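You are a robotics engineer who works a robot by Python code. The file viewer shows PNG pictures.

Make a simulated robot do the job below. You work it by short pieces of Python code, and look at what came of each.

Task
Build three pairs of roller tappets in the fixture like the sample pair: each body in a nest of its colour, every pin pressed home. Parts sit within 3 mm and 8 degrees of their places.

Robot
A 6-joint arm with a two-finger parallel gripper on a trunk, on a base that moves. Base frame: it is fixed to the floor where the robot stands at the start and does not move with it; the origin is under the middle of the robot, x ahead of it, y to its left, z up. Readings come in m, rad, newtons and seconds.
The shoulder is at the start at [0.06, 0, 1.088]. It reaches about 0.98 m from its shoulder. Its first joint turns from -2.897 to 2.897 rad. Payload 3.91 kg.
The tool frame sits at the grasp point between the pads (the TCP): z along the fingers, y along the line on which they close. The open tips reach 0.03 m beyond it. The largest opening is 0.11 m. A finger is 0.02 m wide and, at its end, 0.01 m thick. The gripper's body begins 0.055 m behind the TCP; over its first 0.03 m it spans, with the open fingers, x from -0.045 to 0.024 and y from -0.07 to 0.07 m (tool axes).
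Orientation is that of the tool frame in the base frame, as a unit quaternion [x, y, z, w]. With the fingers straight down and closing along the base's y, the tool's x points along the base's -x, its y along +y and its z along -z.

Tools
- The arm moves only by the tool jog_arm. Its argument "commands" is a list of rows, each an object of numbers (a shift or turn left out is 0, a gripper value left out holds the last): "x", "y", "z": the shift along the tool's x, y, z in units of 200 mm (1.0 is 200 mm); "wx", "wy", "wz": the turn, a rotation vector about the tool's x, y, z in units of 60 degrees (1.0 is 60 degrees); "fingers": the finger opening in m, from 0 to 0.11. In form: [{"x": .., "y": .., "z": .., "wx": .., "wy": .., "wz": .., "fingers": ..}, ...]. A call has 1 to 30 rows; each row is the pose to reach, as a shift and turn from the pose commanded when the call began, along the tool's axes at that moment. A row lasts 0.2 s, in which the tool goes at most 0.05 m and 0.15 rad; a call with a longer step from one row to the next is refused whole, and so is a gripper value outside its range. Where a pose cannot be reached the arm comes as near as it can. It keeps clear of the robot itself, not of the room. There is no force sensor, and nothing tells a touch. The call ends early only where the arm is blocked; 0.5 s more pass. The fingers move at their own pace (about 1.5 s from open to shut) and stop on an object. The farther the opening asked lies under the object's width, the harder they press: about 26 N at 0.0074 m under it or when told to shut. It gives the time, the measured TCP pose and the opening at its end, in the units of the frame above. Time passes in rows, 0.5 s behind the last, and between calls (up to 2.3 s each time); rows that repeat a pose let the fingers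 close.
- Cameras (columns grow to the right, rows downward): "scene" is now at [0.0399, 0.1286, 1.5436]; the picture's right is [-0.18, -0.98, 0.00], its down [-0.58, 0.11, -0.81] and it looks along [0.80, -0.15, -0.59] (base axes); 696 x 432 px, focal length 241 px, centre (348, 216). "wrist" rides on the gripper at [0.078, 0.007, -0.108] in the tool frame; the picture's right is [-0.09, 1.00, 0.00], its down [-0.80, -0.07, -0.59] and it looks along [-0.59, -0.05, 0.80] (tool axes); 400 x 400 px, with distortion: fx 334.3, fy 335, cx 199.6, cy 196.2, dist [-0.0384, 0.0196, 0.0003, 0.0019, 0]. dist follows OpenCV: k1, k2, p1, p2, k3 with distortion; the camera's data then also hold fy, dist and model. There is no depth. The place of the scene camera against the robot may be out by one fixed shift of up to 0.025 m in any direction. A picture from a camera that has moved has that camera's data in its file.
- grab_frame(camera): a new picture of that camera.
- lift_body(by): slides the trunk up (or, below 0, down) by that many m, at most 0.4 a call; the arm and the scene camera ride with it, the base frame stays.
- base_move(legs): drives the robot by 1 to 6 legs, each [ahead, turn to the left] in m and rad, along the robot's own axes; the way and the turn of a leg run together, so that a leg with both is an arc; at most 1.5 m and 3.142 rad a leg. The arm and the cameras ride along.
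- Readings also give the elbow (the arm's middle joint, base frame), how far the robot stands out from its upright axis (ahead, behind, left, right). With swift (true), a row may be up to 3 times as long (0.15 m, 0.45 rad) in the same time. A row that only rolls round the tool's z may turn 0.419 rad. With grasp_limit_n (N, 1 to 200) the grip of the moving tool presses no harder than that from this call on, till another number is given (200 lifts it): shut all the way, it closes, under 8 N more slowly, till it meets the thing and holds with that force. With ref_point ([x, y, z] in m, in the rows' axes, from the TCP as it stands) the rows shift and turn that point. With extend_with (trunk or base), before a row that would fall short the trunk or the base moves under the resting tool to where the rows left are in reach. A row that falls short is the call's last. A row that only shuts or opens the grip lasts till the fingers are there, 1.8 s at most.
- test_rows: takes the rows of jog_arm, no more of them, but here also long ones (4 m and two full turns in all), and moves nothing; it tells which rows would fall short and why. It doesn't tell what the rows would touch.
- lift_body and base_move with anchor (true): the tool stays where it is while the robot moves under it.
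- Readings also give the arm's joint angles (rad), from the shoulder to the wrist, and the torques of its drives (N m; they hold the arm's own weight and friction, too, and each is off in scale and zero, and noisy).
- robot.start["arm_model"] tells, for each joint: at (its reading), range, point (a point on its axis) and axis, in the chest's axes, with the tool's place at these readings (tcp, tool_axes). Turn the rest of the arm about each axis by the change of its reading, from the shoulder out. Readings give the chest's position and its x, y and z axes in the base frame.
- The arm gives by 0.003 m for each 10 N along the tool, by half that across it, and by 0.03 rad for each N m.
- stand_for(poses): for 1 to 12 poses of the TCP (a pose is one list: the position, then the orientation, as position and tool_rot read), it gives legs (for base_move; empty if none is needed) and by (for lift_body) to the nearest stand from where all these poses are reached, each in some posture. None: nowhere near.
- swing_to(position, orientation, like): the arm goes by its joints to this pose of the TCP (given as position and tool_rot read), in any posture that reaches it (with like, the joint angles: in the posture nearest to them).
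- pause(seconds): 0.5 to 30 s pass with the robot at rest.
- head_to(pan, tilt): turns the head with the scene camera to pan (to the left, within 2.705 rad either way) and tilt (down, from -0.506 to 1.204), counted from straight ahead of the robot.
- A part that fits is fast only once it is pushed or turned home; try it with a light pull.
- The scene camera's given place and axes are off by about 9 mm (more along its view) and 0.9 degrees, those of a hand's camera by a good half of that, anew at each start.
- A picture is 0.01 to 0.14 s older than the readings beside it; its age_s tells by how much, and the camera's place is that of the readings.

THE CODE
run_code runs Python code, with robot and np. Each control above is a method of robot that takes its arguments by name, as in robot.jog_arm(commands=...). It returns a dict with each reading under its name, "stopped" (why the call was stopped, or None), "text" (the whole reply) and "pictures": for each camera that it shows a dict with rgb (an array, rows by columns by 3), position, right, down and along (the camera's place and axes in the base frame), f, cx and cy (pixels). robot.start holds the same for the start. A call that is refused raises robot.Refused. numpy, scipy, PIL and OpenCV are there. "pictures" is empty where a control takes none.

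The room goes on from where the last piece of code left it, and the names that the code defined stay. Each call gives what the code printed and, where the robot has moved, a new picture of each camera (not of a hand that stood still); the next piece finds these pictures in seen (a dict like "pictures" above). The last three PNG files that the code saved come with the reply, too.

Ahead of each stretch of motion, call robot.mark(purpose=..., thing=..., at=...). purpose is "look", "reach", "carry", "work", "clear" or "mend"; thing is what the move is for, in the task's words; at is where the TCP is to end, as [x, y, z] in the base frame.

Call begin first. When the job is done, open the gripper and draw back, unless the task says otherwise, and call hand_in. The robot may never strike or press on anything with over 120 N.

Request:
begin()

```text
The code runs in /workdir/runs/start0.
time: 0.0
position: [0.3477, -0.332, 1.2178]
tool_rot: [0.001, 1.0, 0.0, 0.0]
grip_width: 0.11
joint angles: [0.862, 0.087, 0.0, 1.752, 0.0, 1.304, -0.862]
joint torques: [-0.26, -11.8, -0.37, -9.43, -0.01, -0.03, 0.08]
elbow: [0.1087, -0.0569, 1.4854]
trunk travel left (down, up): [-0.513, 0.097]
robot x, y, heading: [0.0041, -0.0019, 0.002]
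stands out: [0.401, 0.26, 0.263, 0.403]
chest position: [0.0004, 0.0008, 1.0883]
chest axes: [[1.0, 0.0, 0.0], [0.0, 1.0, 0.0], [0.0, 0.0, 1.0]]
head pan, tilt: [-0.182, 0.627]
at 0 s; pictures: scene, wrist
```

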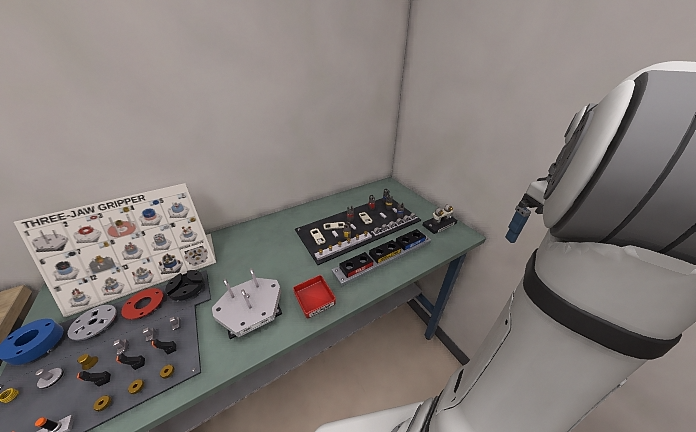

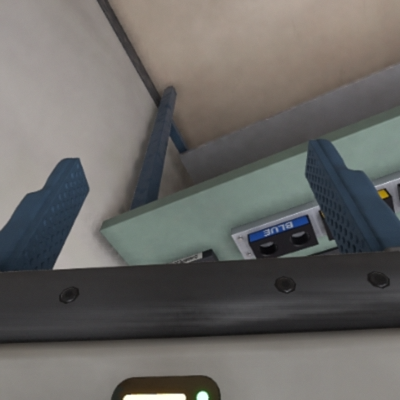

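```python
import numpy as np, cv2
from PIL import Image
s=robot.start
for k,v in s.items():
    if k not in('pictures',): print(k, v)
for c,p in s['pictures'].items():
    print(c,{k:v for k,v in p.items() if k!='rgb'})
def crop(p,x0,y0,x1,y1,sc,name):
    im=p['rgb'][y0:y1,x0:x1]
    im=cv2.resize(im,None,fx=sc,fy=sc,interpolation=cv2.INTER_CUBIC)
    Image.fromarray(im).save(name)
crop(s['pictures']['scene'],280,170,490,320,6,'a.png')
```

```text
stopped None
text time: 0.0
position: [0.3477, -0.332, 1.2178]
tool_rot: [0.001, 1.0, 0.0, 0.0]
grip_width: 0.11
joint angles: [0.862, 0.087, 0.0, 1.752, 0.0, 1.304, -0.862]
joint torques: [-0.26, -11.8, -0.37, -9.43, -0.01, -0.03, 0.08]
elbow: [0.1087, -0.0569, 1.4854]
trunk travel left (down, up): [-0.513, 0.097]
robot x, y, heading: [0.0041, -0.0019, 0.002]
stands out: [0.401, 0.26, 0.263, 0.403]
chest position: [0.0004, 0.0008, 1.0883]
chest axes: [[1.0, 0.0, 0.0], [0.0, 1.0, 0.0], [0.0, 0.0, 1.0]]
head pan, tilt: [-0.182, 0.627]
time 0.0
position [0.3477, -0.332, 1.2178]
tool_rot [0.001, 1.0, 0.0, 0.0]
grip_width 0.11
joint angles [0.862, 0.087, 0.0, 1.752, 0.0, 1.304, -0.862]
joint torques [-0.26, -11.8, -0.37, -9.43, -0.01, -0.03, 0.08]
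elbow [0.1087, -0.0569, 1.4854]
trunk travel left (down, up) [-0.513, 0.097]
robot x, y, heading [0.0041, -0.0019, 0.002]
stands out [0.401, 0.26, 0.263, 0.403]
chest position [0.0004, 0.0008, 1.0883]
chest axes [[1.0, 0.0, 0.0], [0.0, 1.0, 0.0], [0.0, 0.0, 1.0]]
head pan, tilt [-0.182, 0.627]
arm_model {'at': [0.86149, 0.08657, 0.0, 1.75161, -0.00017, 1.30359, -0.86149], 'range': [[-2.86234, 2.86234], [-1.46608, 2.05949], [0.0, 0.0], [0.03491, 2.56563], [-2.86234, 2.86234], [-2.00713, 2.00713], [-3.00197, 3.00197]], 'point': [[0.06, 0.0, -0.1598], [0.06, 0.0, 0.0002], [0.0667, -0.0079, 0.1197], [0.107, -0.0548, 0.3954], [0.1879, -0.149, 0.4006], [0.3459, -0.3331, 0.3341], [0.3459, -0.3331, 0.2641]], 'axis': [[0.0, 0.0, -1.0], [0.7588, 0.6514, 0.0], [0.0, 0.0, 0.0], [0.7588, 0.6514, 0.0], [0.6282, -0.7318, -0.2641], [0.7588, 0.6514, -0.0001], [-0.0001, 0.0, -1.0]], 'slides': [False, False, False, False, False, False, False], 'tcp': [0.3459, -0.3331, 0.1291], 'tool_axes': [[-1.0, 0.0, 0.0001], [0.0, 1.0, 0.0], [-0.0001, 0.0, -1.0]]}
scene {'position': array([0.0399, 0.1286, 1.5436]), 'right': array([-0.1803, -0.9836,  0.    ]), 'down': array([-0.5764,  0.1056, -0.8103]), 'along': array([ 0.797 , -0.1461, -0.586 ]), 'f': 240.7, 'cx': 348.0, 'cy': 216.0, 'age_s': 0.026}
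wrist {'position': array([ 0.2679, -0.3264,  1.3238]), 'right': array([0.0872, 0.9962, 0.0014]), 'down': array([ 0.8012, -0.071 ,  0.5943]), 'along': array([ 0.5921, -0.0508, -0.8043]), 'f': 334.3, 'cx': 199.6, 'cy': 196.2, 'fy': 335.0, 'dist': array([-0.0384,  0.0196,  0.0003,  0.0019,  0.    ]), 'model': 'radial', 'age_s': 0.02}
at 0 s; pictures: a.png
```

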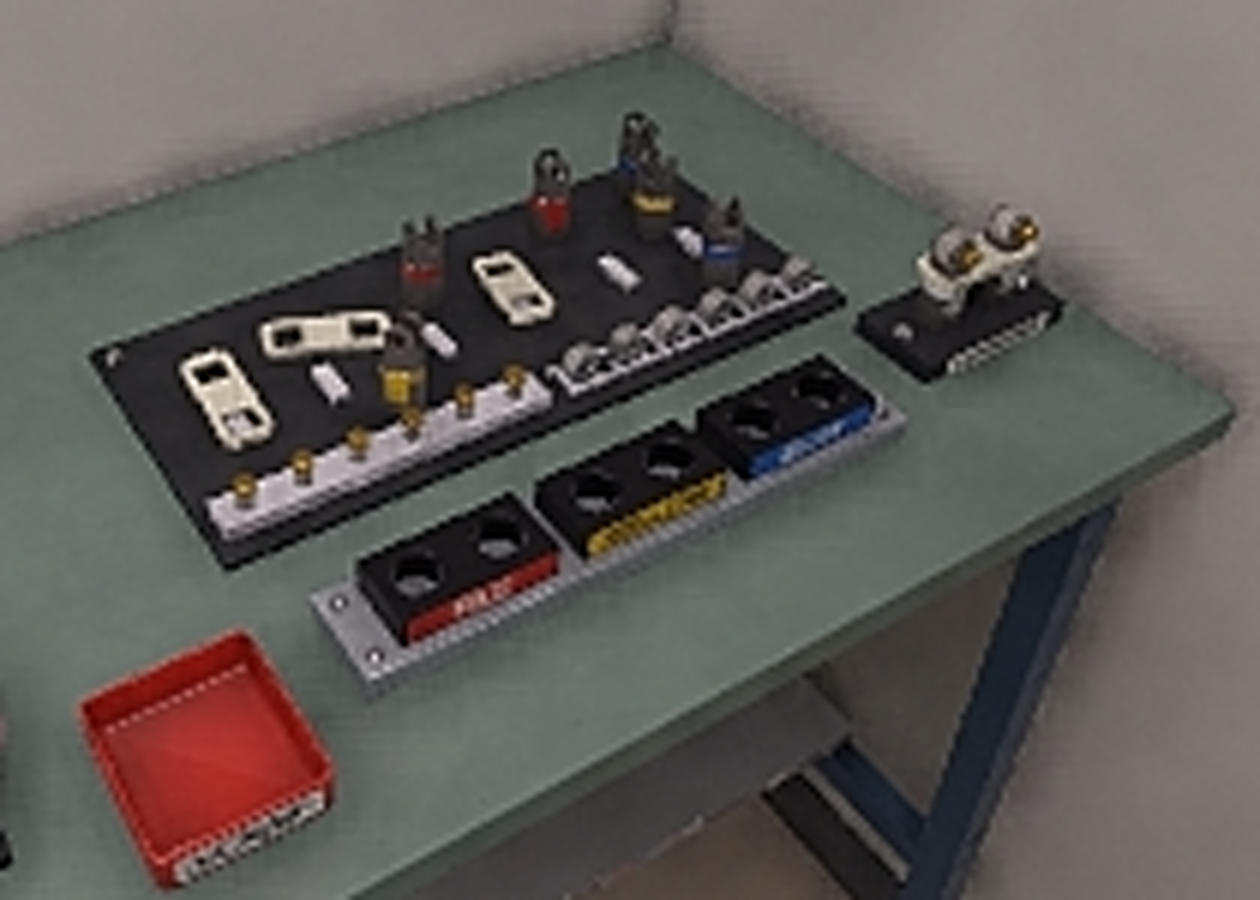

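```python
from scipy.spatial.transform import Rotation as R
def ray(p,u,v):
    if 'dist' in p:
        K=np.array([[p['f'],0,p['cx']],[0,p['fy'],p['cy']],[0,0,1]])
        x,y=cv2.undistortPoints(np.array([[[u,v]]],float),K,np.array(p['dist']))[0,0]
    else:
        x,y=(u-p['cx'])/p['f'],(v-p['cy'])/p['f']
    d=p['right']*x+p['down']*y+p['along']
    return np.array(p['position']),d/np.linalg.norm(d)
def tri(obs):
    A=np.zeros((3,3));b=np.zeros(3);rs=[]
    for p,u,v in obs:
        o,d=ray(p,u,v);M=np.eye(3)-np.outer(d,d);A+=M;b+=M@o;rs.append((o,M))
    x=np.linalg.solve(A,b)
    return x,[np.linalg.norm(M@(x-o)) for o,M in rs]
def onz(p,u,v,z):
    o,d=ray(p,u,v);return o+d*(z-o[2])/d[2]
S0=s['pictures']['scene'];W0=s['pictures']['wrist']
print(tri([(S0,485.5,237.5),(W0,101,229)]))
print(tri([(S0,280+820/6,170+388/6),(W0,268,249)]))
print(tri([(S0,280+755/6,170+420/6),(W0,299,238)]))
crop(W0,80,130,400,290,4,'a.png')
crop(S0,410,190,475,245,16,'b.png')
crop(S0,0,170,290,432,4,'c.png')
```

```text
(array([ 0.61903033, -0.51219895,  0.93444399]), [np.float64(0.01118222263149974), np.float64(0.011182222631499905)])
(array([ 0.66762622, -0.25016978,  0.95050406]), [np.float64(0.008786159443007492), np.float64(0.008786159443007363)])
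(array([ 0.65110755, -0.20146379,  0.94656806]), [np.float64(0.008421493397883256), np.float64(0.008421493397883112)])
at 0 s; pictures: a.png, b.png, c.png
```

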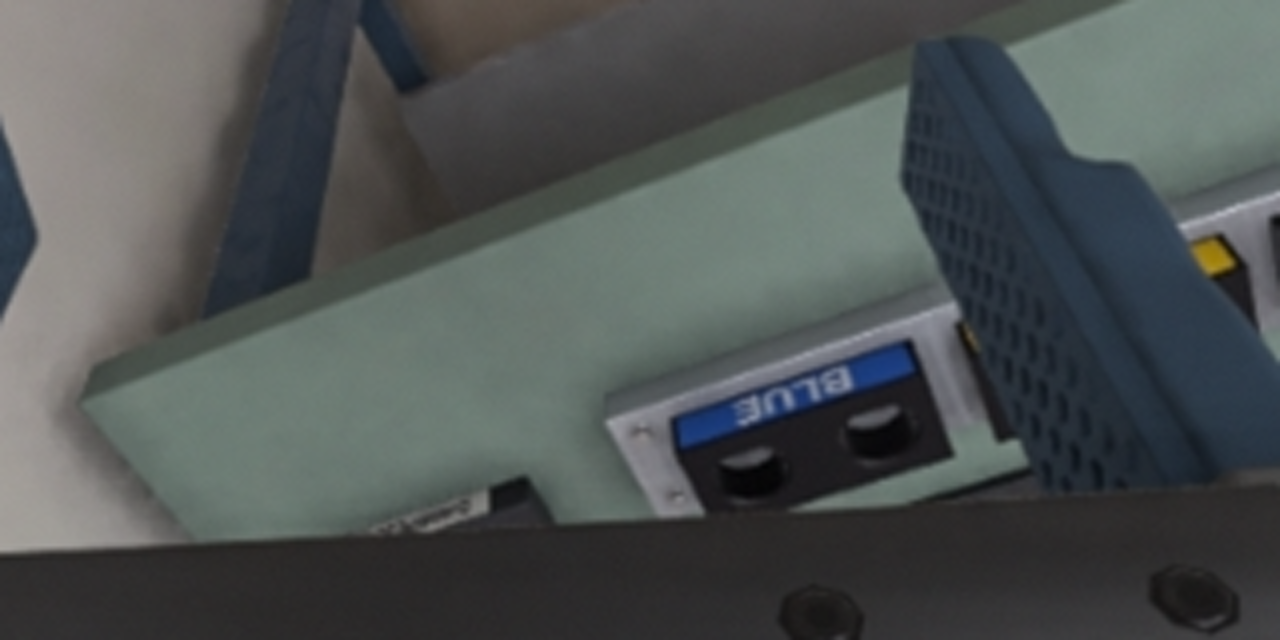

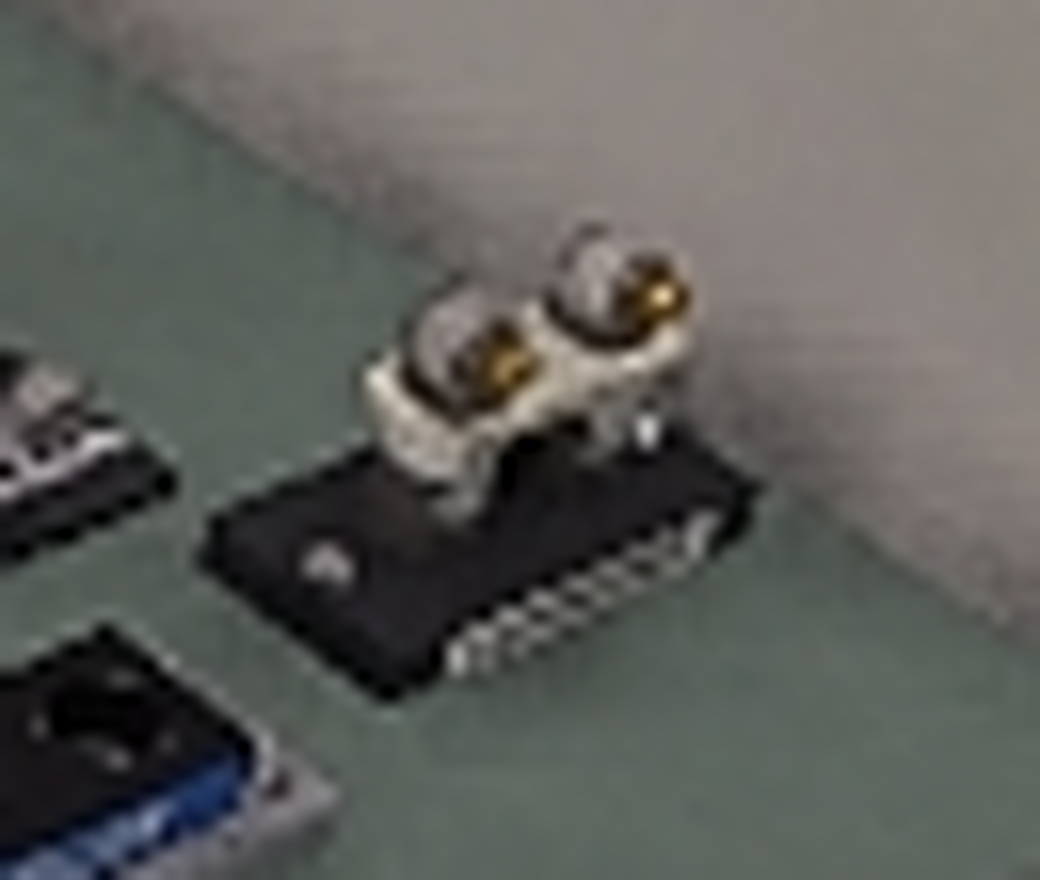

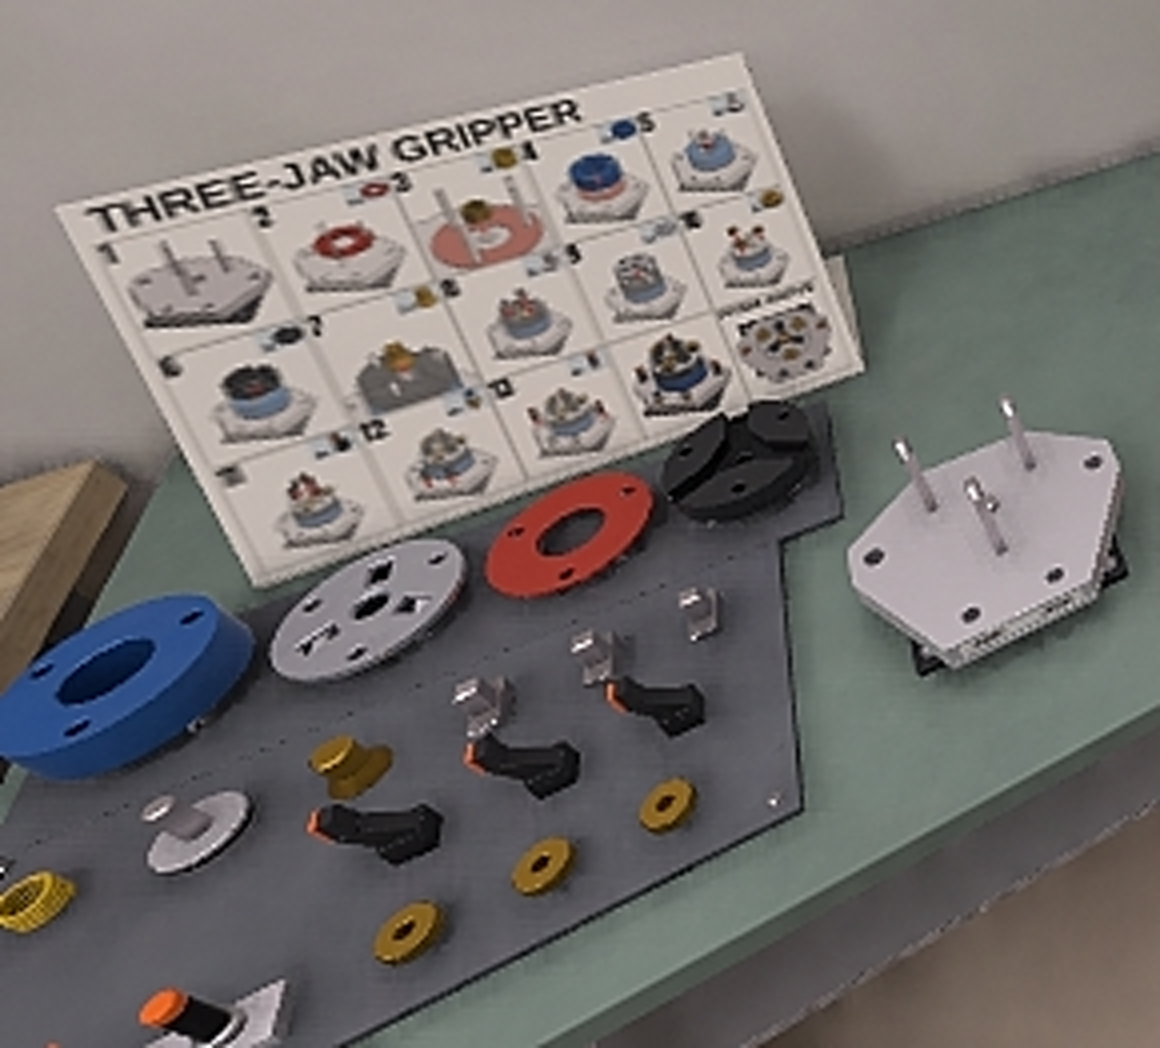

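```python
def proj(p,X):
    X=np.atleast_2d(X)-p['position']
    x=X@p['right'];y=X@p['down'];z=X@p['along']
    x=x/z;y=y/z
    if 'dist' in p:
        k1,k2,p1,p2,k3=p['dist'];r2=x*x+y*y;f=1+k1*r2+k2*r2*r2
        xd=x*f+2*p1*x*y+p2*(r2+2*x*x);yd=y*f+p1*(r2+2*y*y)+2*p2*x*y
        return np.stack([p['f']*xd+p['cx'],p['fy']*yd+p['cy']],-1)
    return np.stack([p['f']*x+p['cx'],p['f']*y+p['cy']],-1)
def topdown(p,x0,x1,y0,y1,z,res,name,grid=0.05):
    xs=np.arange(x1,x0,-res);ys=np.arange(y1,y0,-res)
    X,Y=np.meshgrid(xs,ys,indexing='ij')
    uv=proj(p,np.stack([X.ravel(),Y.ravel(),np.full(X.size,z)],-1)).reshape(*X.shape,2).astype(np.float32)
    im=cv2.remap(p['rgb'],uv[...,0],uv[...,1],cv2.INTER_CUBIC).copy()
    for gx in np.arange(np.ceil(x0/grid)*grid,x1,grid):
        r=int(round((x1-gx)/res));cv2.line(im,(0,r),(12,r),(255,255,0),1);cv2.putText(im,'%.2f'%gx,(14,r+4),0,0.4,(255,255,0))
    for gy in np.arange(np.ceil(y0/grid)*grid,y1,grid):
        c=int(round((y1-gy)/res));cv2.line(im,(c,0),(c,12),(255,255,0),1);cv2.putText(im,'%.2f'%gy,(c-18,24),0,0.4,(255,255,0))
    Image.fromarray(im).save(name)
topdown(S0,0.35,1.15,-0.65,0.4,0.925,0.0008,'a.png')
print(onz(S0,485.5,237.5,0.925),onz(W0,101,229,0.925))
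print(onz(S0,200,393,0.925),onz(S0,392,177,0.925))
```

```text
[ 0.64359786 -0.52774416  0.925     ] [ 0.61259757 -0.51512325  0.925     ]
[0.29323341 0.40932883 0.925     ] [ 1.20637855 -0.33804427  0.925     ]
at 0 s; pictures: a.png
```

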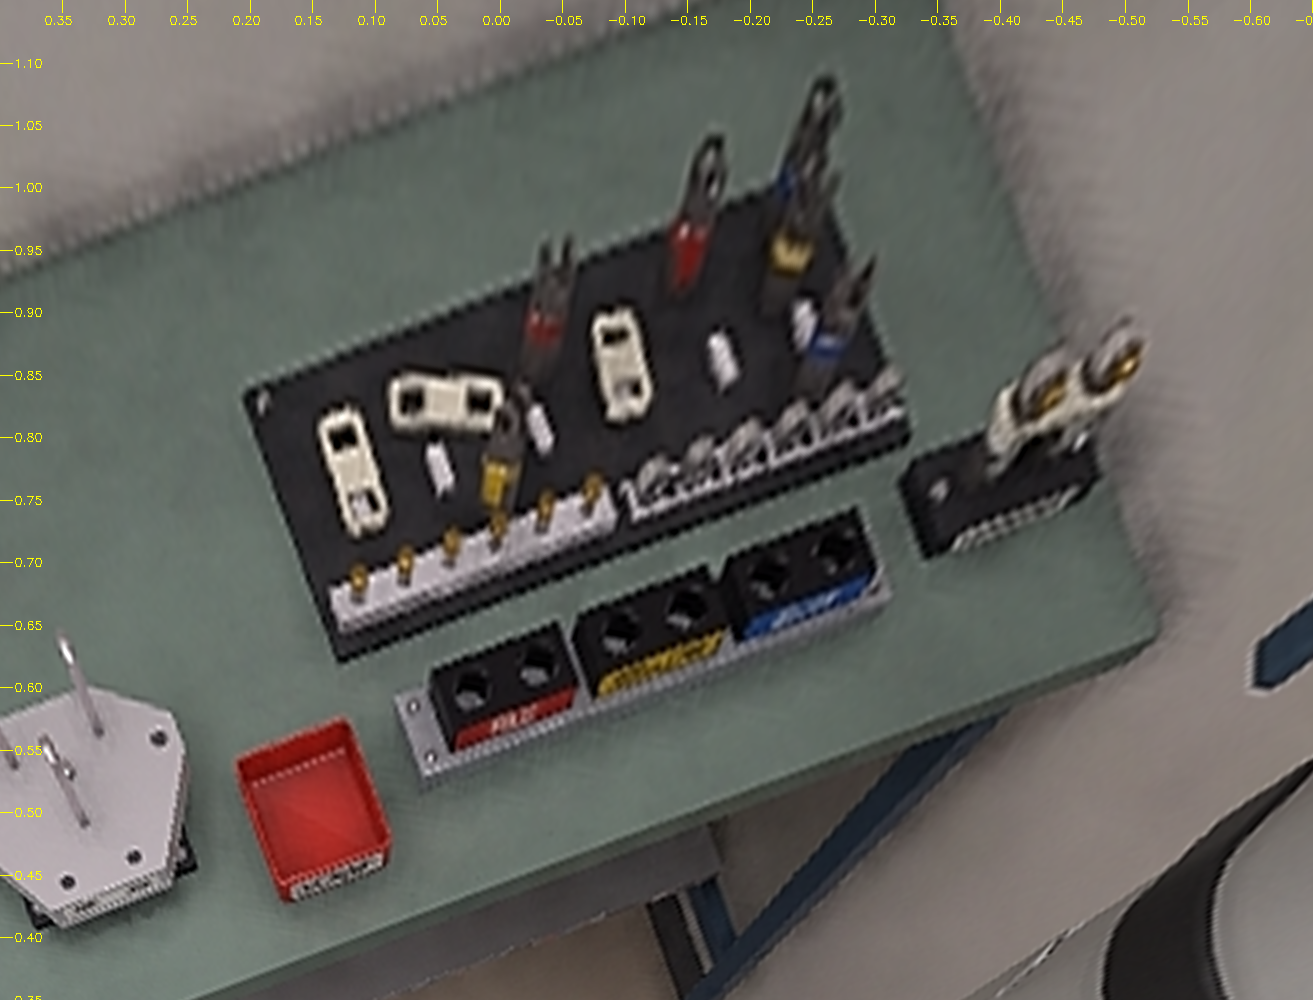

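```python
th=np.radians(20.5);nv=np.array([np.cos(th),np.sin(th),0]);tv=np.array([-np.sin(th),np.cos(th),0])
def nt(X): return np.round([X@nv,X@tv,X[2]],4)
x,e=tri([(S0,421.7,292.5),(W0,180,154)]);print('shelf',nt(x),e)
x,e=tri([(S0,428,339),(W0,170,87)]);print('leg',nt(x),e)
for uv in [(100,0),(160,100)]: print('wall',nt(onz(W0,*uv,0.0)))
for uv in [(468,362),(440,335)]: print('wall',nt(onz(S0,*uv,0.0)))
for z in (0.2,0.3,0.4): print('base',z,onz(S0,318,428,z),onz(S0,420,403,z))
crop(S0,270,270,500,432,5,'a.png')
crop(W0,0,0,400,270,3,'b.png')
def quat_down(yaw):
    return (R.from_euler('z',yaw)*R.from_quat([0,1,0,0])).as_quat().tolist()
print(robot.stand_for(poses=[[0.96,-0.22,0.98]+quat_down(th),[0.58,0.02,0.98]+quat_down(th),[0.68,-0.25,0.98]+quat_down(th),[0.77,0.115,0.95]+quat_down(th)])['text'])
```

```text
shelf [ 0.5838 -0.6769  0.4061] [np.float64(0.008016789916577604), np.float64(0.008016789916577435)]
leg [ 0.4529 -0.6634  0.136 ] [np.float64(0.00611038812564247), np.float64(0.006110388125642796)]
wall [ 0.1079 -0.7679  0.    ]
wall [ 0.5114 -0.7555  0.    ]
wall [ 0.2749 -0.841   0.    ]
wall [ 0.4744 -0.8249  0.    ]
base 0.2 [0.3622351  0.20044962 0.2       ] [ 0.36627292 -0.26743255  0.2       ]
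base 0.3 [0.33824469 0.19510208 0.3       ] [ 0.34198199 -0.23795707  0.3       ]
base 0.4 [0.31425429 0.18975453 0.4       ] [ 0.31769106 -0.20848159  0.4       ]
legs: [[0.0, -0.644], [0.375, 0.0], [0.0, 0.644]]
by: -0.1
at 0 s; pictures: scene, wrist, a.png, b.png
```

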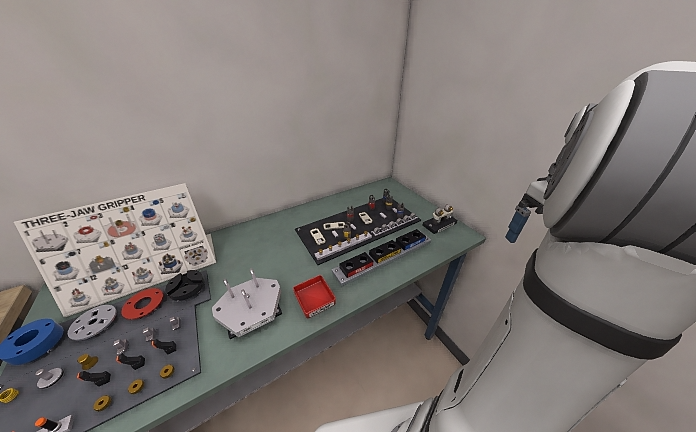

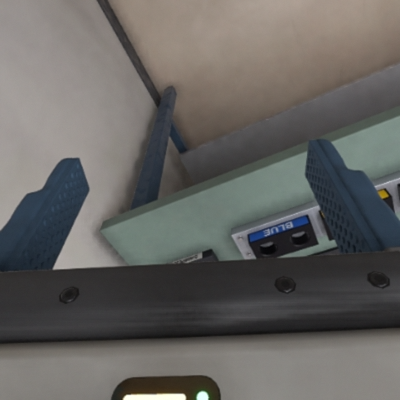

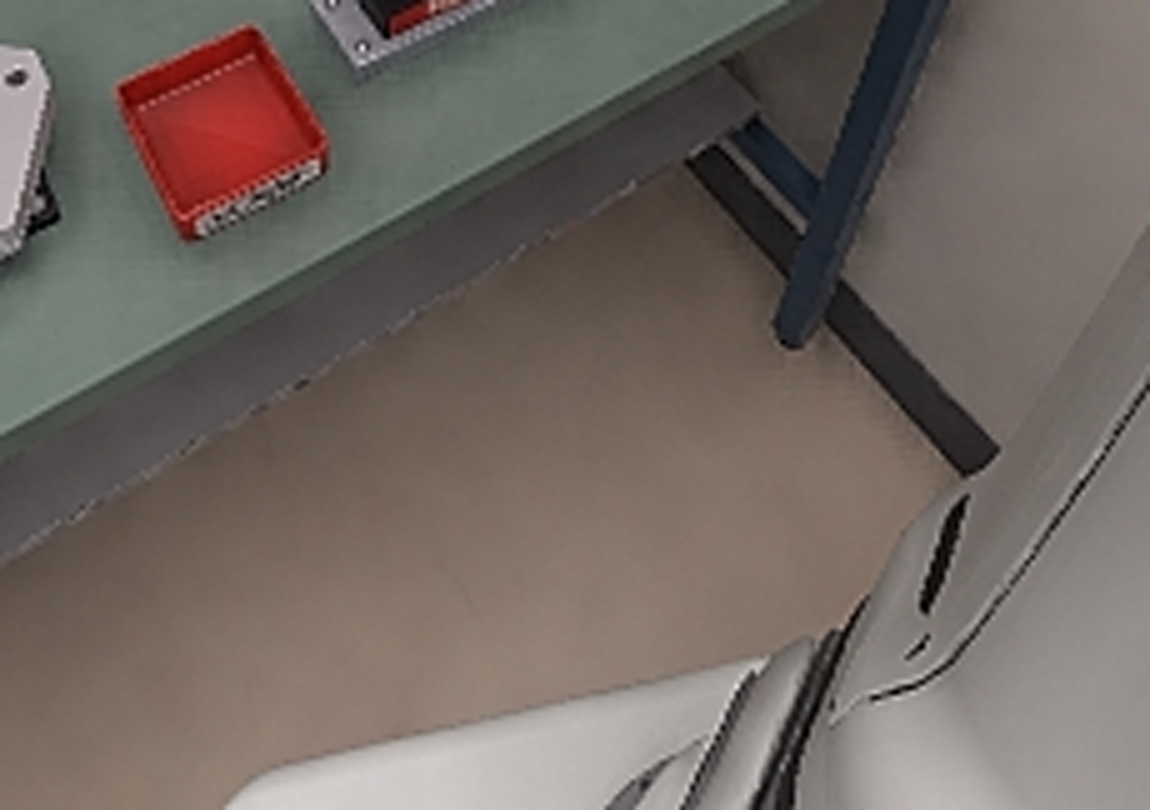

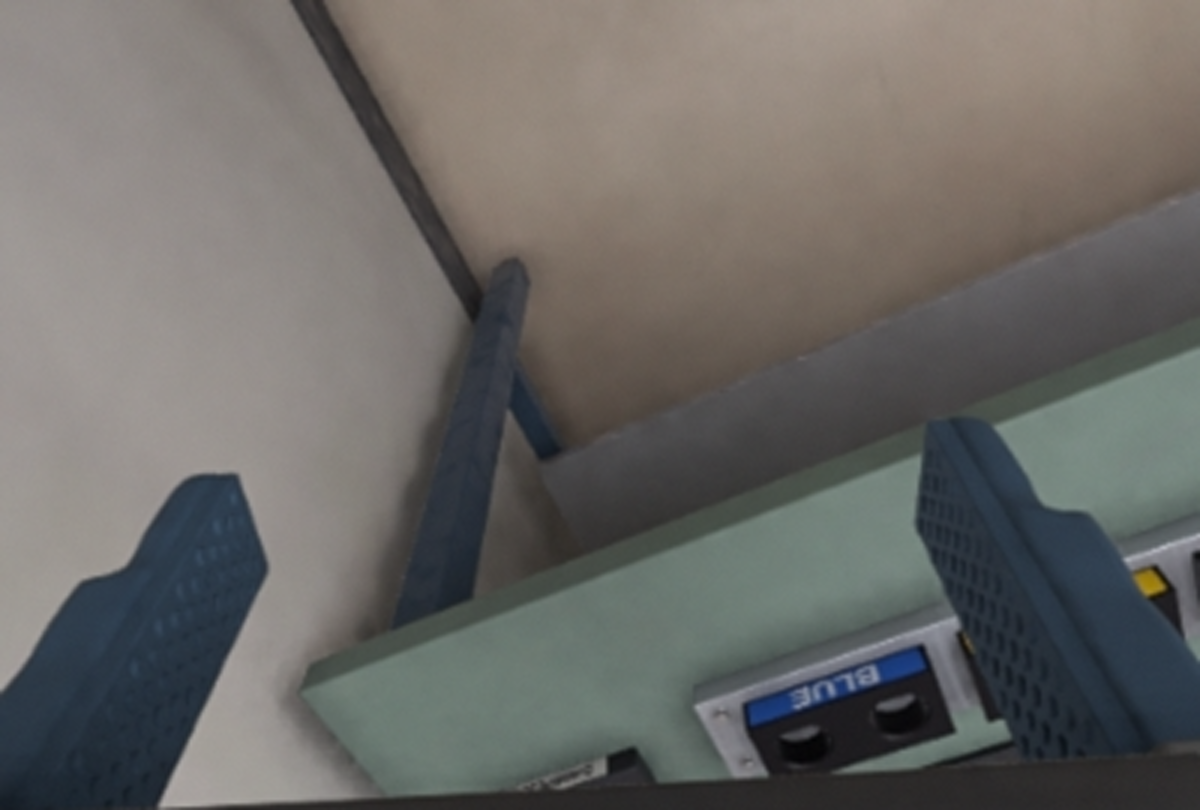

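```python
from scipy.spatial.transform import Slerp
import pickle
RD=R.from_quat([0,1,0,0])
def RW(): return R.from_euler('z',th)
def W2B(p): return RW().apply(np.array(p,float))
def B2W(p): return RW().inv().apply(np.array(p,float))
def ori(yaw=0,tilt=0,roll=0):
    # bench-frame orientation: tilt>0 fingers point away from the robot; roll about the fingers
    return R.from_euler('z',yaw,degrees=True)*R.from_euler('y',-tilt,degrees=True)*RD*R.from_euler('z',roll,degrees=True)
state={'p':np.array(s['position']),'R':R.from_quat(s['tool_rot']),'g':0.11}   # commanded pose, base frame
LOG=[]
def record(r,tag=''):
    d={k:r[k] for k in r if k!='pictures'};d['pics']=r.get('pictures',{});d['tag']=tag
    d['cmd_p']=state['p'].copy();d['cmd_R']=state['R'];LOG.append(d);return d
def show(r):
    p=np.array(r['position']);Rm=R.from_quat(r['tool_rot'])
    print('#',len(LOG)-1,'t',r['time'],'W',np.round(B2W(p),4),'err mm',np.round(B2W(p-state['p'])*1000,1),'rot err deg',np.round(B2W((Rm*state['R'].inv()).as_rotvec(degrees=True)),2),'grip',r['grip_width'],'q',r['joint angles'],'chest z',r['chest position'][2],'stopped',r['stopped'])
def plan(wps,v=0.04,w=0.12,start=None):
    # wps: list of (pW,RWori,g[,v]) -> list of base-frame (p,R,g)
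    p0,R0,g0=(state['p'],state['R'],state['g']) if start is None else start
    out=[]
    for wp in wps:
        p1=W2B(wp[0]);R1=RW()*wp[1];g1=wp[2] if len(wp)>2 and wp[2] is not None else g0
        vv=wp[3] if len(wp)>3 else v
        n=int(max(1,np.ceil(np.linalg.norm(p1-p0)/vv-1e-6),np.ceil((R1*R0.inv()).magnitude()/w-1e-6)))
        sl=Slerp([0,1],R.concatenate([R0,R1]))
        for i in range(1,n+1):
            f=i/n;out.append((p0+(p1-p0)*f,sl(f),g1))
        p0,R0,g0=p1,R1,g1
    return out
def torows(seq):
    rows=[]
    for p,Rr,g in seq:
        d=state['R'].inv().apply(p-state['p'])/0.2;rv=(state['R'].inv()*Rr).as_rotvec()/(np.pi/3)
        rows.append(dict(x=float(d[0]),y=float(d[1]),z=float(d[2]),wx=float(rv[0]),wy=float(rv[1]),wz=float(rv[2]),fingers=float(g)))
    return rows
def run(seq,tag='',**kw):
    r=None
    while seq:
        part,seq=seq[:30],seq[30:]
        r=robot.jog_arm(commands=torows(part),**kw)
        state['p'],state['R'],state['g']=part[-1]
        record(r,tag);show(r)
        if r['stopped']:
            print(r['text']);break
    return r
def go(wps,tag='',v=0.04,w=0.12,**kw): return run(plan(wps,v,w),tag,**kw)
def mark(purpose,thing,pW): robot.mark(purpose=purpose,thing=thing,at=[float(x) for x in W2B(pW)])
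record(s,'start')
tgt=[0.53,-0.36,1.15]
print(robot.test_rows(commands=torows(plan([(tgt,ori())])))['text'])
mark('look','parts and fixture',tgt)
r=go([(tgt,ori())],'over')
print(r['text'])
```

```text
every row is in reach
# 1 t 2.4 W [ 0.5273 -0.3607  1.1504] err mm [-2.7 -0.7  0.4] rot err deg [-0.07  0.25  0.12] grip 0.11 q [0.265, 0.478, 0.0, 1.388, -0.005, 1.279, -0.623] chest z 1.0883 stopped None
time: 2.4
position: [0.6202, -0.1532, 1.1504]
tool_rot: [-0.179, 0.984, -0.001, -0.002]
grip_width: 0.11
joint angles: [0.265, 0.478, 0.0, 1.388, -0.005, 1.279, -0.623]
joint torques: [0.18, -19.12, -0.11, -8.85, 0.08, -0.18, 0.06]
elbow: [0.2683, -0.0572, 1.4266]
joints allow a turn about the tool's z of: [3.491, -2.269]
trunk travel left (down, up): [-0.513, 0.097]
robot x, y, heading: [0.0041, -0.0019, 0.002]
stands out: [0.67, 0.26, 0.263, 0.263]
chest position: [-0.0, 0.0007, 1.0883]
chest axes: [[1.0, 0.0, 0.0004], [0.0, 1.0, 0.0001], [-0.0004, -0.0001, 1.0]]
head pan, tilt: [-0.182, 0.627]
at 2 s; pictures: scene, wrist
```

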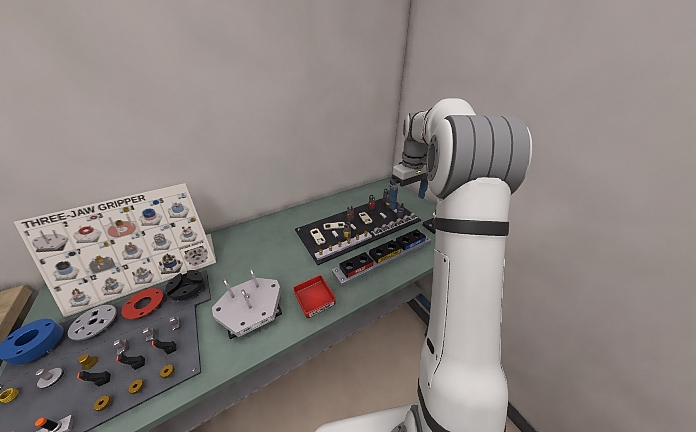

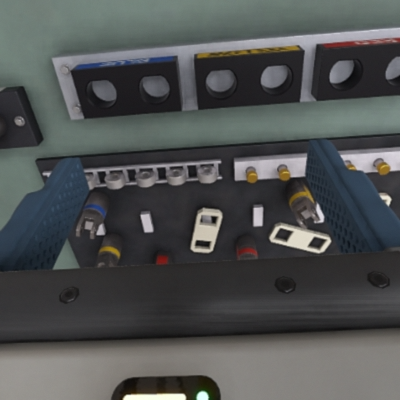

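```python
W1=LOG[1]['pics']['wrist']
def big(p,name,sc=3,box=(0,0,400,280),flip=True,gam=1.0):
    x0,y0,x1,y1=box
    im=p['rgb'][y0:y1,x0:x1]
    im=cv2.resize(im,None,fx=sc,fy=sc,interpolation=cv2.INTER_CUBIC)
    if gam!=1: im=(255*(im/255.)**gam).astype(np.uint8)
    if flip: im=im[::-1,::-1]
    Image.fromarray(im.copy()).save(name)
big(W1,'a.png',4,gam=0.7)
for a,b in [((268,249),(102,91)),((299,238),(154,87)),((240,237),(65,70)),((249,253),(77,110))]:
    x,e=tri([(W0,*a),(W1,*b)]);print(nt(x),np.round(e,4))
print({k:v for k,v in W1.items() if k!='rgb'})
```

```text
Traceback (most recent call last):
  File "code6", line 2, in <module>
    W1=LOG[1]['pics']['wrist']
       ~~~~~~~~~~~~~~^^^^^^^^^
KeyError: 'wrist'
at 2 s; pictures: none, as the robot has not moved
```

```python
print(seen.keys(), r['pictures'].keys())
g=robot.grab_frame(camera='wrist');print(g['text']);print({k:v for k,v in g['pictures']['wrist'].items() if k!='rgb'})
W1=seen['wrist'];LOG[1]['pics']=dict(seen)
def big(p,name,sc=3,box=(0,0,400,280),flip=True,gam=1.0):
    x0,y0,x1,y1=box
    im=p['rgb'][y0:y1,x0:x1]
    im=cv2.resize(im,None,fx=sc,fy=sc,interpolation=cv2.INTER_CUBIC)
    if gam!=1: im=(255*(im/255.)**gam).astype(np.uint8)
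    if flip: im=im[::-1,::-1]
    Image.fromarray(im.copy()).save(name)
big(W1,'a.png',4,gam=0.7)
for a,b in [((268,249),(102,91)),((299,238),(154,87)),((240,237),(65,70)),((249,253),(77,110))]:
    x,e=tri([(W0,*a),(W1,*b)]);print(nt(x),np.round(e,4))
print({k:v for k,v in W1.items() if k!='rgb'})
print(np.abs(W1['rgb'].astype(float)-g['pictures']['wrist']['rgb']).mean())
```

```text
dict_keys(['scene', 'wrist']) dict_keys([])
taken
{'position': array([ 0.5454, -0.1741,  1.2591]), 'right': array([-0.2691,  0.9632, -0.0018]), 'down': array([0.7764, 0.218 , 0.5913]), 'along': array([ 0.5699,  0.1577, -0.8065]), 'f': 334.3, 'cx': 199.6, 'cy': 196.2, 'fy': 335.0, 'dist': array([-0.0384,  0.0196,  0.0003,  0.0019,  0.    ]), 'model': 'radial', 'age_s': 0.042}
[ 0.5568 -0.468   0.9188] [0.0028 0.0028]
[ 0.5582 -0.4137  0.916 ] [0.0024 0.0024]
[ 0.5393 -0.5107  0.8882] [0.0009 0.0009]
[ 0.5852 -0.5109  0.8875] [0.0006 0.0006]
{'position': array([ 0.5454, -0.1741,  1.2591]), 'right': array([-0.2691,  0.9632, -0.0018]), 'down': array([0.7764, 0.218 , 0.5913]), 'along': array([ 0.5699,  0.1577, -0.8065]), 'f': 334.3, 'cx': 199.6, 'cy': 196.2, 'fy': 335.0, 'dist': array([-0.0384,  0.0196,  0.0003,  0.0019,  0.    ]), 'model': 'radial', 'age_s': 0.042}
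4.7334604166666665
at 2 s; pictures: a.png
```

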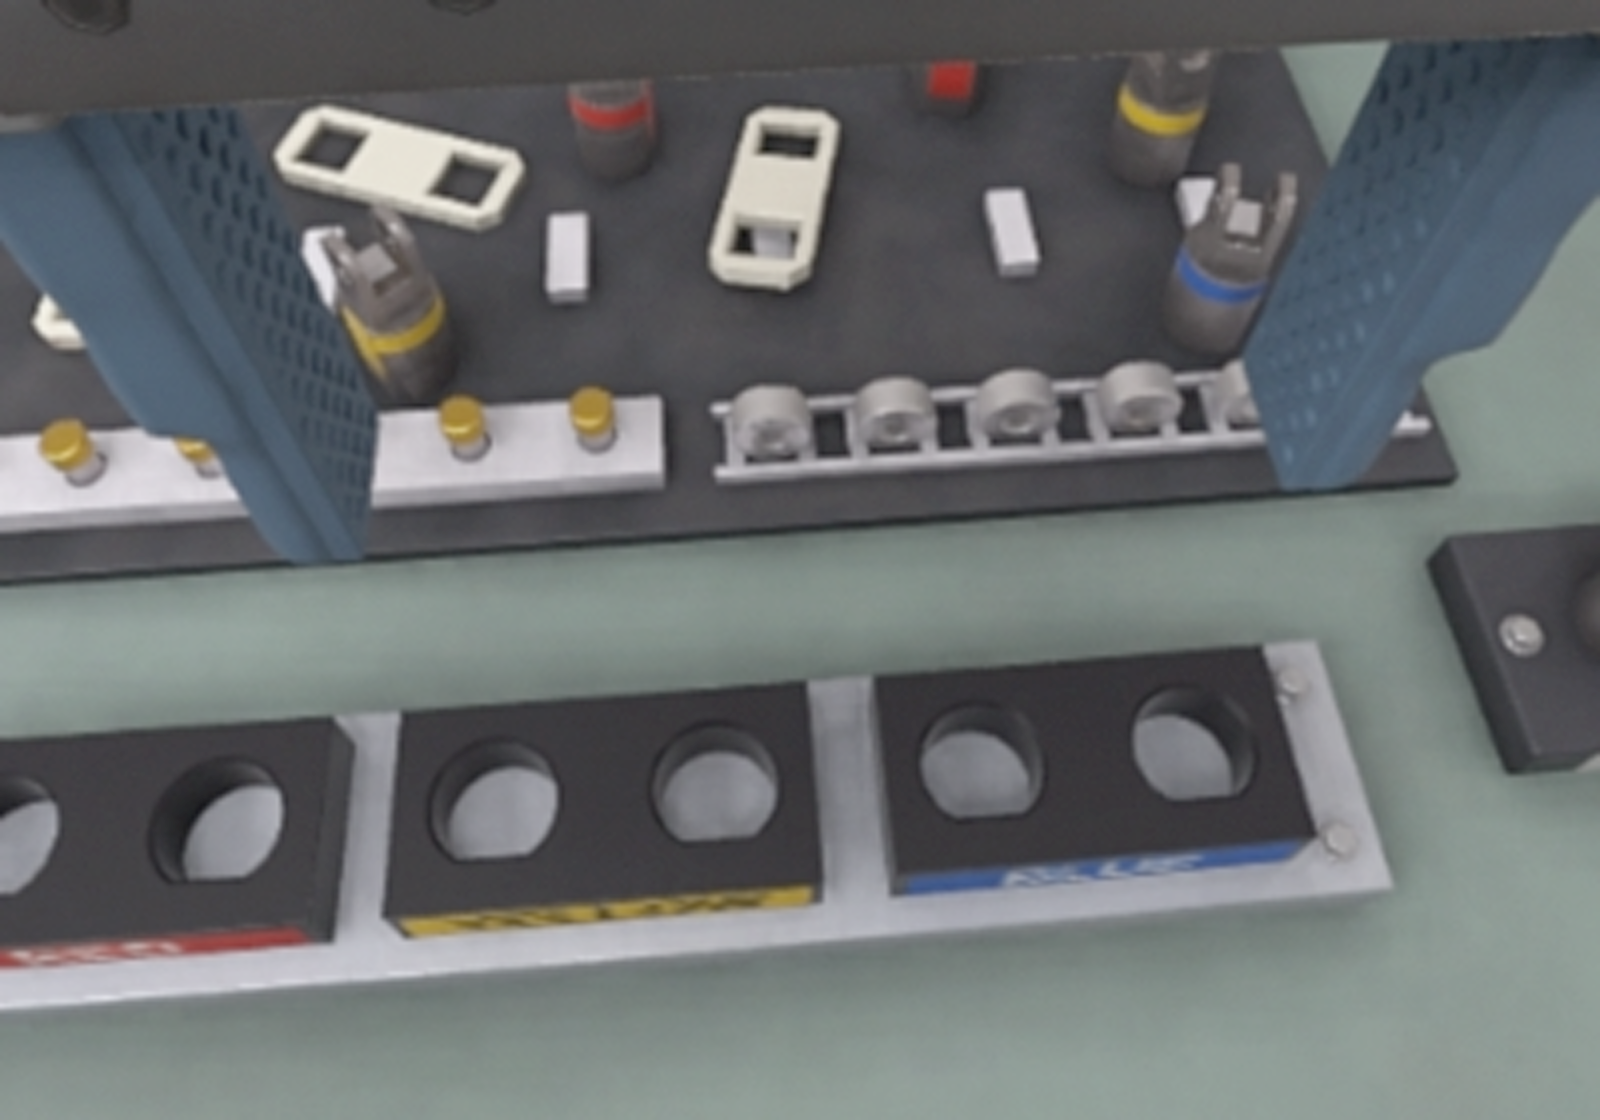

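```python
zb=0.88
print('corner',nt(onz(W0,101,229,zb)),nt(onz(S0,485.5,237.5,zb)),nt(onz(S0,200,393,zb)))
def unflip(x,y,sc,box=(0,0,400,280)):
    return box[2]-(x+0.5)/sc-0.5, box[3]-(y+0.5)/sc-0.5
for nm,xy in [('matFR',(1455,478)),('matFL',(0,582)),('plateFR',(1390,886)),('plateFL',(0,1008)),('red far',(945,100)),('yel',(1150,165)),('red',(612,160))]:
    print(nm,nt(onz(W1,*unflip(*xy,4),0.885)))
for nm,xy in [('matFR',(845,298)),('red far',(550,228)),('yel',(652,228)),('blue far',(635,185)),('guide',(225,395))]:
    print(nm,nt(onz(S0,280+xy[0]/6,170+xy[1]/6,0.885)))
```

```text
corner [ 0.4224 -0.7306  0.88  ] [ 0.4424 -0.7798  0.88  ] [0.4424 0.2934 0.88  ]
matFR [ 0.647  -0.5857  0.885 ]
matFL [ 0.6491 -0.1254  0.885 ]
plateFR [ 0.526  -0.5212  0.885 ]
plateFL [ 0.5273 -0.1567  0.885 ]
red far [ 0.8325 -0.4459  0.885 ]
yel [ 0.7912 -0.5193  0.885 ]
red [ 0.8107 -0.3137  0.885 ]
matFR [ 0.6684 -0.6322  0.885 ]
red far [ 0.8618 -0.4947  0.885 ]
yel [ 0.8191 -0.5661  0.885 ]
blue far [ 0.8782 -0.595   0.885 ]
guide [ 0.8078 -0.1785  0.885 ]
at 2 s; pictures: none, as the robot has not moved
```

```python
goal=W2B([0.12,-0.34,0])[:2];d=goal-np.array([0.0041,-0.0019]);a=np.arctan2(d[1],d[0])
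legs=[[0,float(a-0.002)],[float(np.linalg.norm(d)),0],[0,float(np.radians(20.3)-a)]]
print(legs)
mark('reach','tappet bodies',[0.53,-0.36,1.15])
r=robot.base_move(legs=legs,anchor=True)
record(r,'base');print(r['text']);show(r)
```

```text
[[0, -0.881107933246857], [0.3564714160829358, 0], [0, 1.2334097714017058]]
time: 27.5
position: [0.6216, -0.1543, 1.1508]
tool_rot: [-0.177, 0.984, 0.0, -0.002]
grip_width: 0.11
joint angles: [0.127, -0.087, 0.0, 2.131, 0.002, 1.103, -0.127]
joint torques: [-0.27, -7.48, -0.32, -8.31, -0.01, -0.08, 0.08]
elbow: [0.285, -0.2339, 1.4899]
trunk travel left (down, up): [-0.513, 0.097]
robot x, y, heading: [0.2235, -0.2543, 0.356]
stands out: [0.453, 0.26, 0.263, 0.263]
chest position: [0.2254, -0.2538, 1.0892]
chest axes: [[0.9368, 0.3498, -0.0001], [-0.3498, 0.9368, 0.0], [0.0001, 0.0001, 1.0]]
head pan, tilt: [-0.182, 0.627]
# 2 t 27.5 W [ 0.5282 -0.3622  1.1508] err mm [-1.8 -2.2  0.8] rot err deg [ 0.04  0.23 -0.11] grip 0.11 q [0.127, -0.087, 0.0, 2.131, 0.002, 1.103, -0.127] chest z 1.0892 stopped None
at 28 s; pictures: scene, wrist
```

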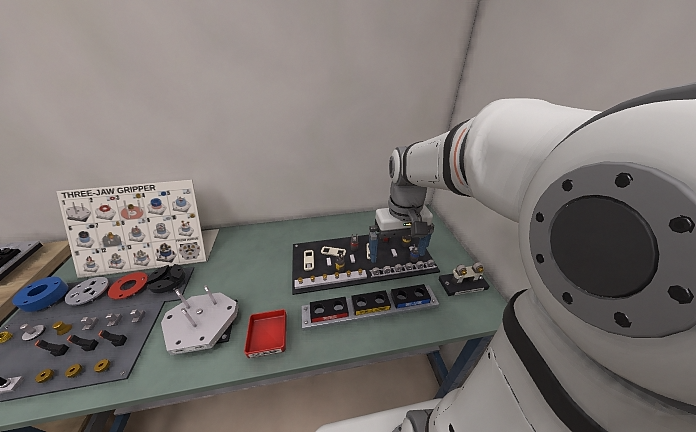

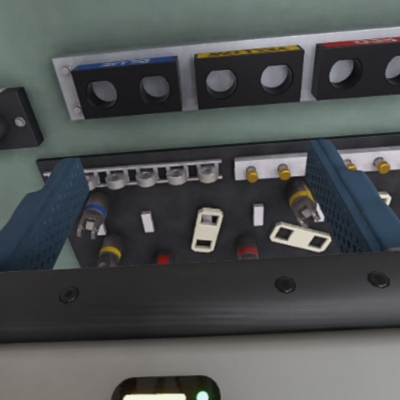

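```python
def snap(cam='wrist',n=4,k=None):
    ps=[robot.grab_frame(camera=cam)['pictures'][cam] for i in range(n)]
    p=dict(ps[-1]);p['rgb']=np.clip(np.mean([q['rgb'].astype(float) for q in ps],0)+.5,0,255).astype(np.uint8)
    LOG[-1 if k is None else k]['pics']=dict(LOG[-1 if k is None else k]['pics']);LOG[-1 if k is None else k]['pics'][cam]=p
    return p
S2=snap('scene');W2=snap('wrist')
big(S2,'a.png',7,(280,220,500,340),flip=False,gam=0.8)
big(S2,'b.png',18,(430,250,500,305),flip=False,gam=0.8)
for nm,uv in [('sampleFL',(447,296)),('sampleFR',(489,289)),('blueR',(421,294))]:
    print(nm,nt(onz(S2,*uv,0.88 if nm!='blueR' else 0.918)))
print(robot.pause.__doc__)
```

```text
sampleFL [ 0.5736 -0.5892  0.88  ]
sampleFR [ 0.5735 -0.7399  0.88  ]
blueR [ 0.571  -0.4916  0.918 ]
None
at 28 s; pictures: a.png, b.png
```

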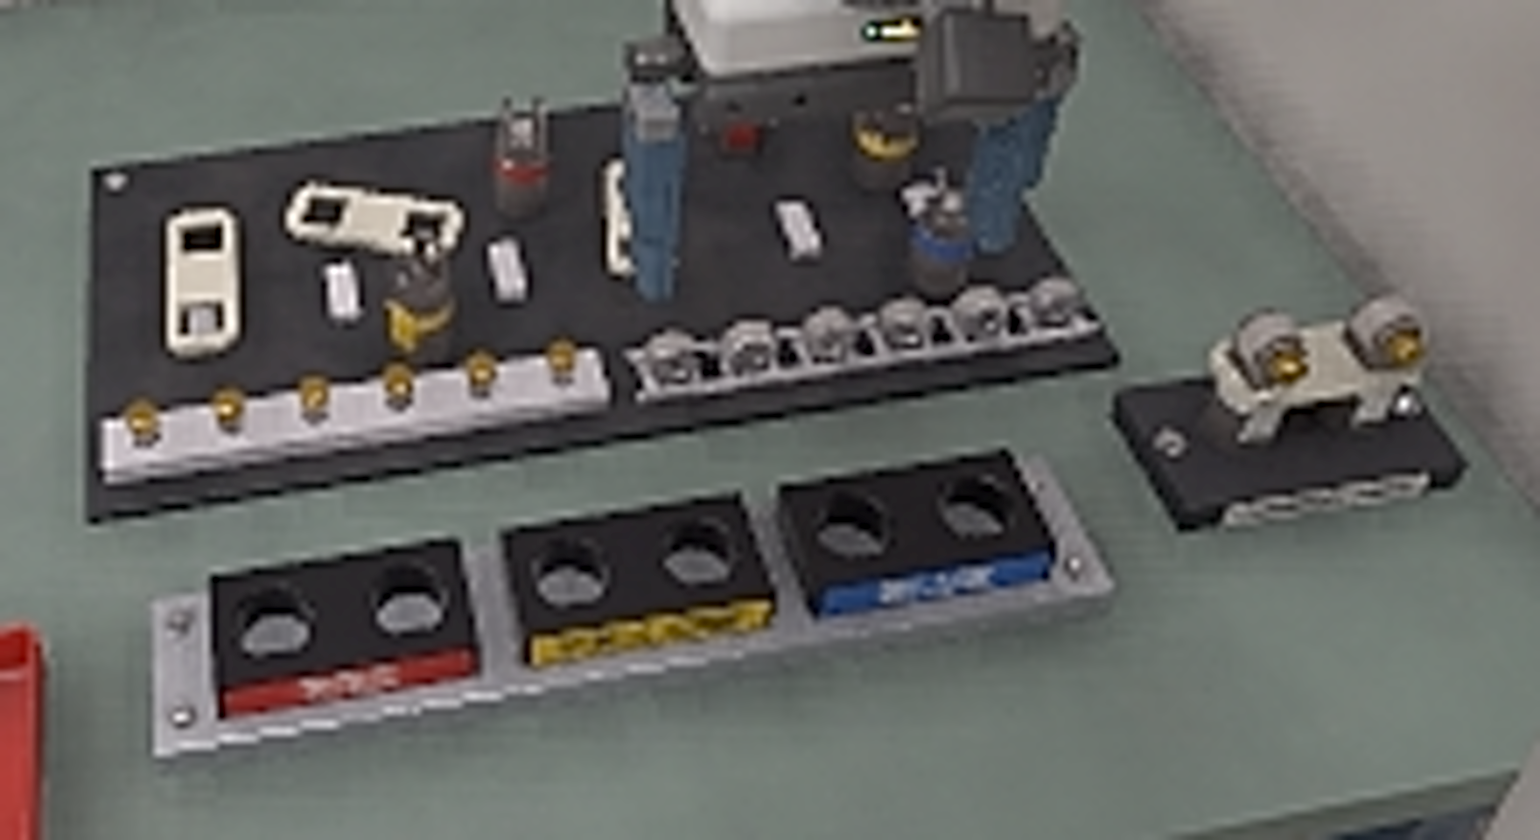

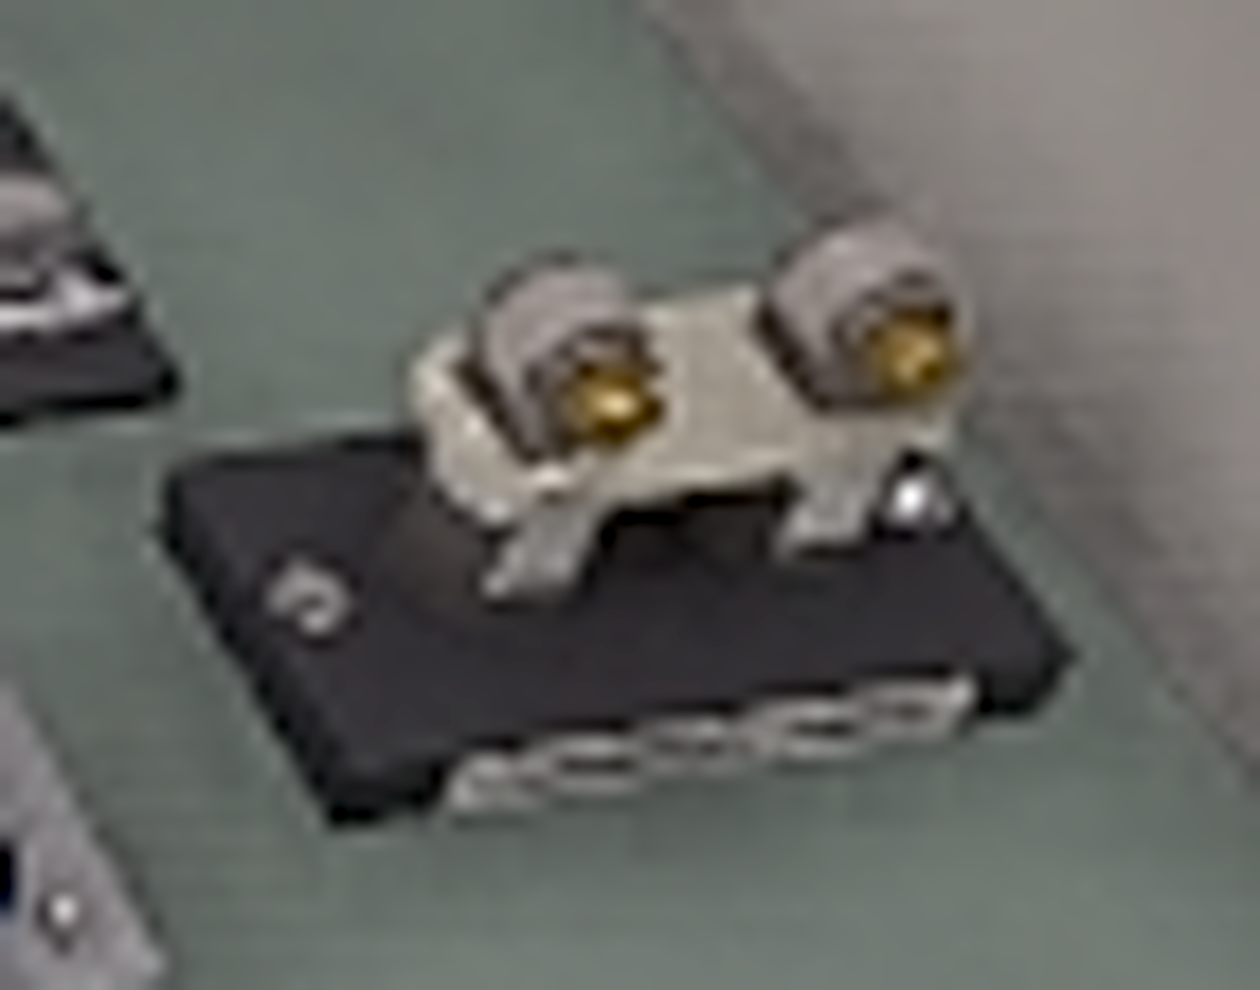

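```python
x,e=tri([(S0,410+600/16,190+240/16),(S2,430+870/18,250+230/18)]);print('sample top',nt(x),e)
CAMP=np.array([0.078,0.007,-0.108])
def campose_to_tcp(target,dist,Rw,off_deg=0):
    ax=R.from_euler('y',off_deg,degrees=True).apply([-0.59,-0.05,0.805]);ax/=np.linalg.norm(ax)
    c=np.array(target)-Rw.apply(ax)*dist
    return c-Rw.apply(CAMP)
for k in range(3):
    d=LOG[k];p=d['pics']['wrist'];Rm=R.from_quat(d['tool_rot'])
    print(np.round(Rm.inv().apply(p['position']-np.array(d['position'])),4),np.round(Rm.inv().apply([p['right'],p['down'],p['along']]),4).tolist())
Rl=ori(-40,18)
pl=campose_to_tcp([0.59,-0.645,0.94],0.24,Rl,8);print(pl,pl+Rl.apply([0,0.07,0.03]),pl+Rl.apply([0,-0.07,0.03]),pl+Rl.apply([-0.045,-0.1,-0.08]))
print(robot.test_rows(commands=torows(plan([(pl,Rl)])))['text'])
```

```text
sample top [ 0.5841 -0.6664  1.0038] [np.float64(0.0030431274451102617), np.float64(0.0030431274451103345)]
[ 0.0798  0.0054 -0.106 ] [[-0.0852, 0.9964, -0.0014], [-0.8013, -0.0694, -0.5943], [-0.5922, -0.0496, 0.8043]]
[ 0.0778  0.0066 -0.1084] [[-0.0874, 0.9963, 0.0002], [-0.8009, -0.0701, -0.5947], [-0.5924, -0.0521, 0.804]]
[ 0.0788  0.0073 -0.1072] [[-0.0881, 0.9962, -0.0001], [-0.8002, -0.0707, -0.5955], [-0.5932, -0.0523, 0.8033]]
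[ 0.54299705 -0.59902203  1.02717952] [ 0.59509381 -0.55135788  0.99864782] [ 0.50510354 -0.65860411  0.99864782] [ 0.49256545 -0.68724562  1.1171698 ]
every row is in reach
at 28 s; pictures: scene, wrist
```

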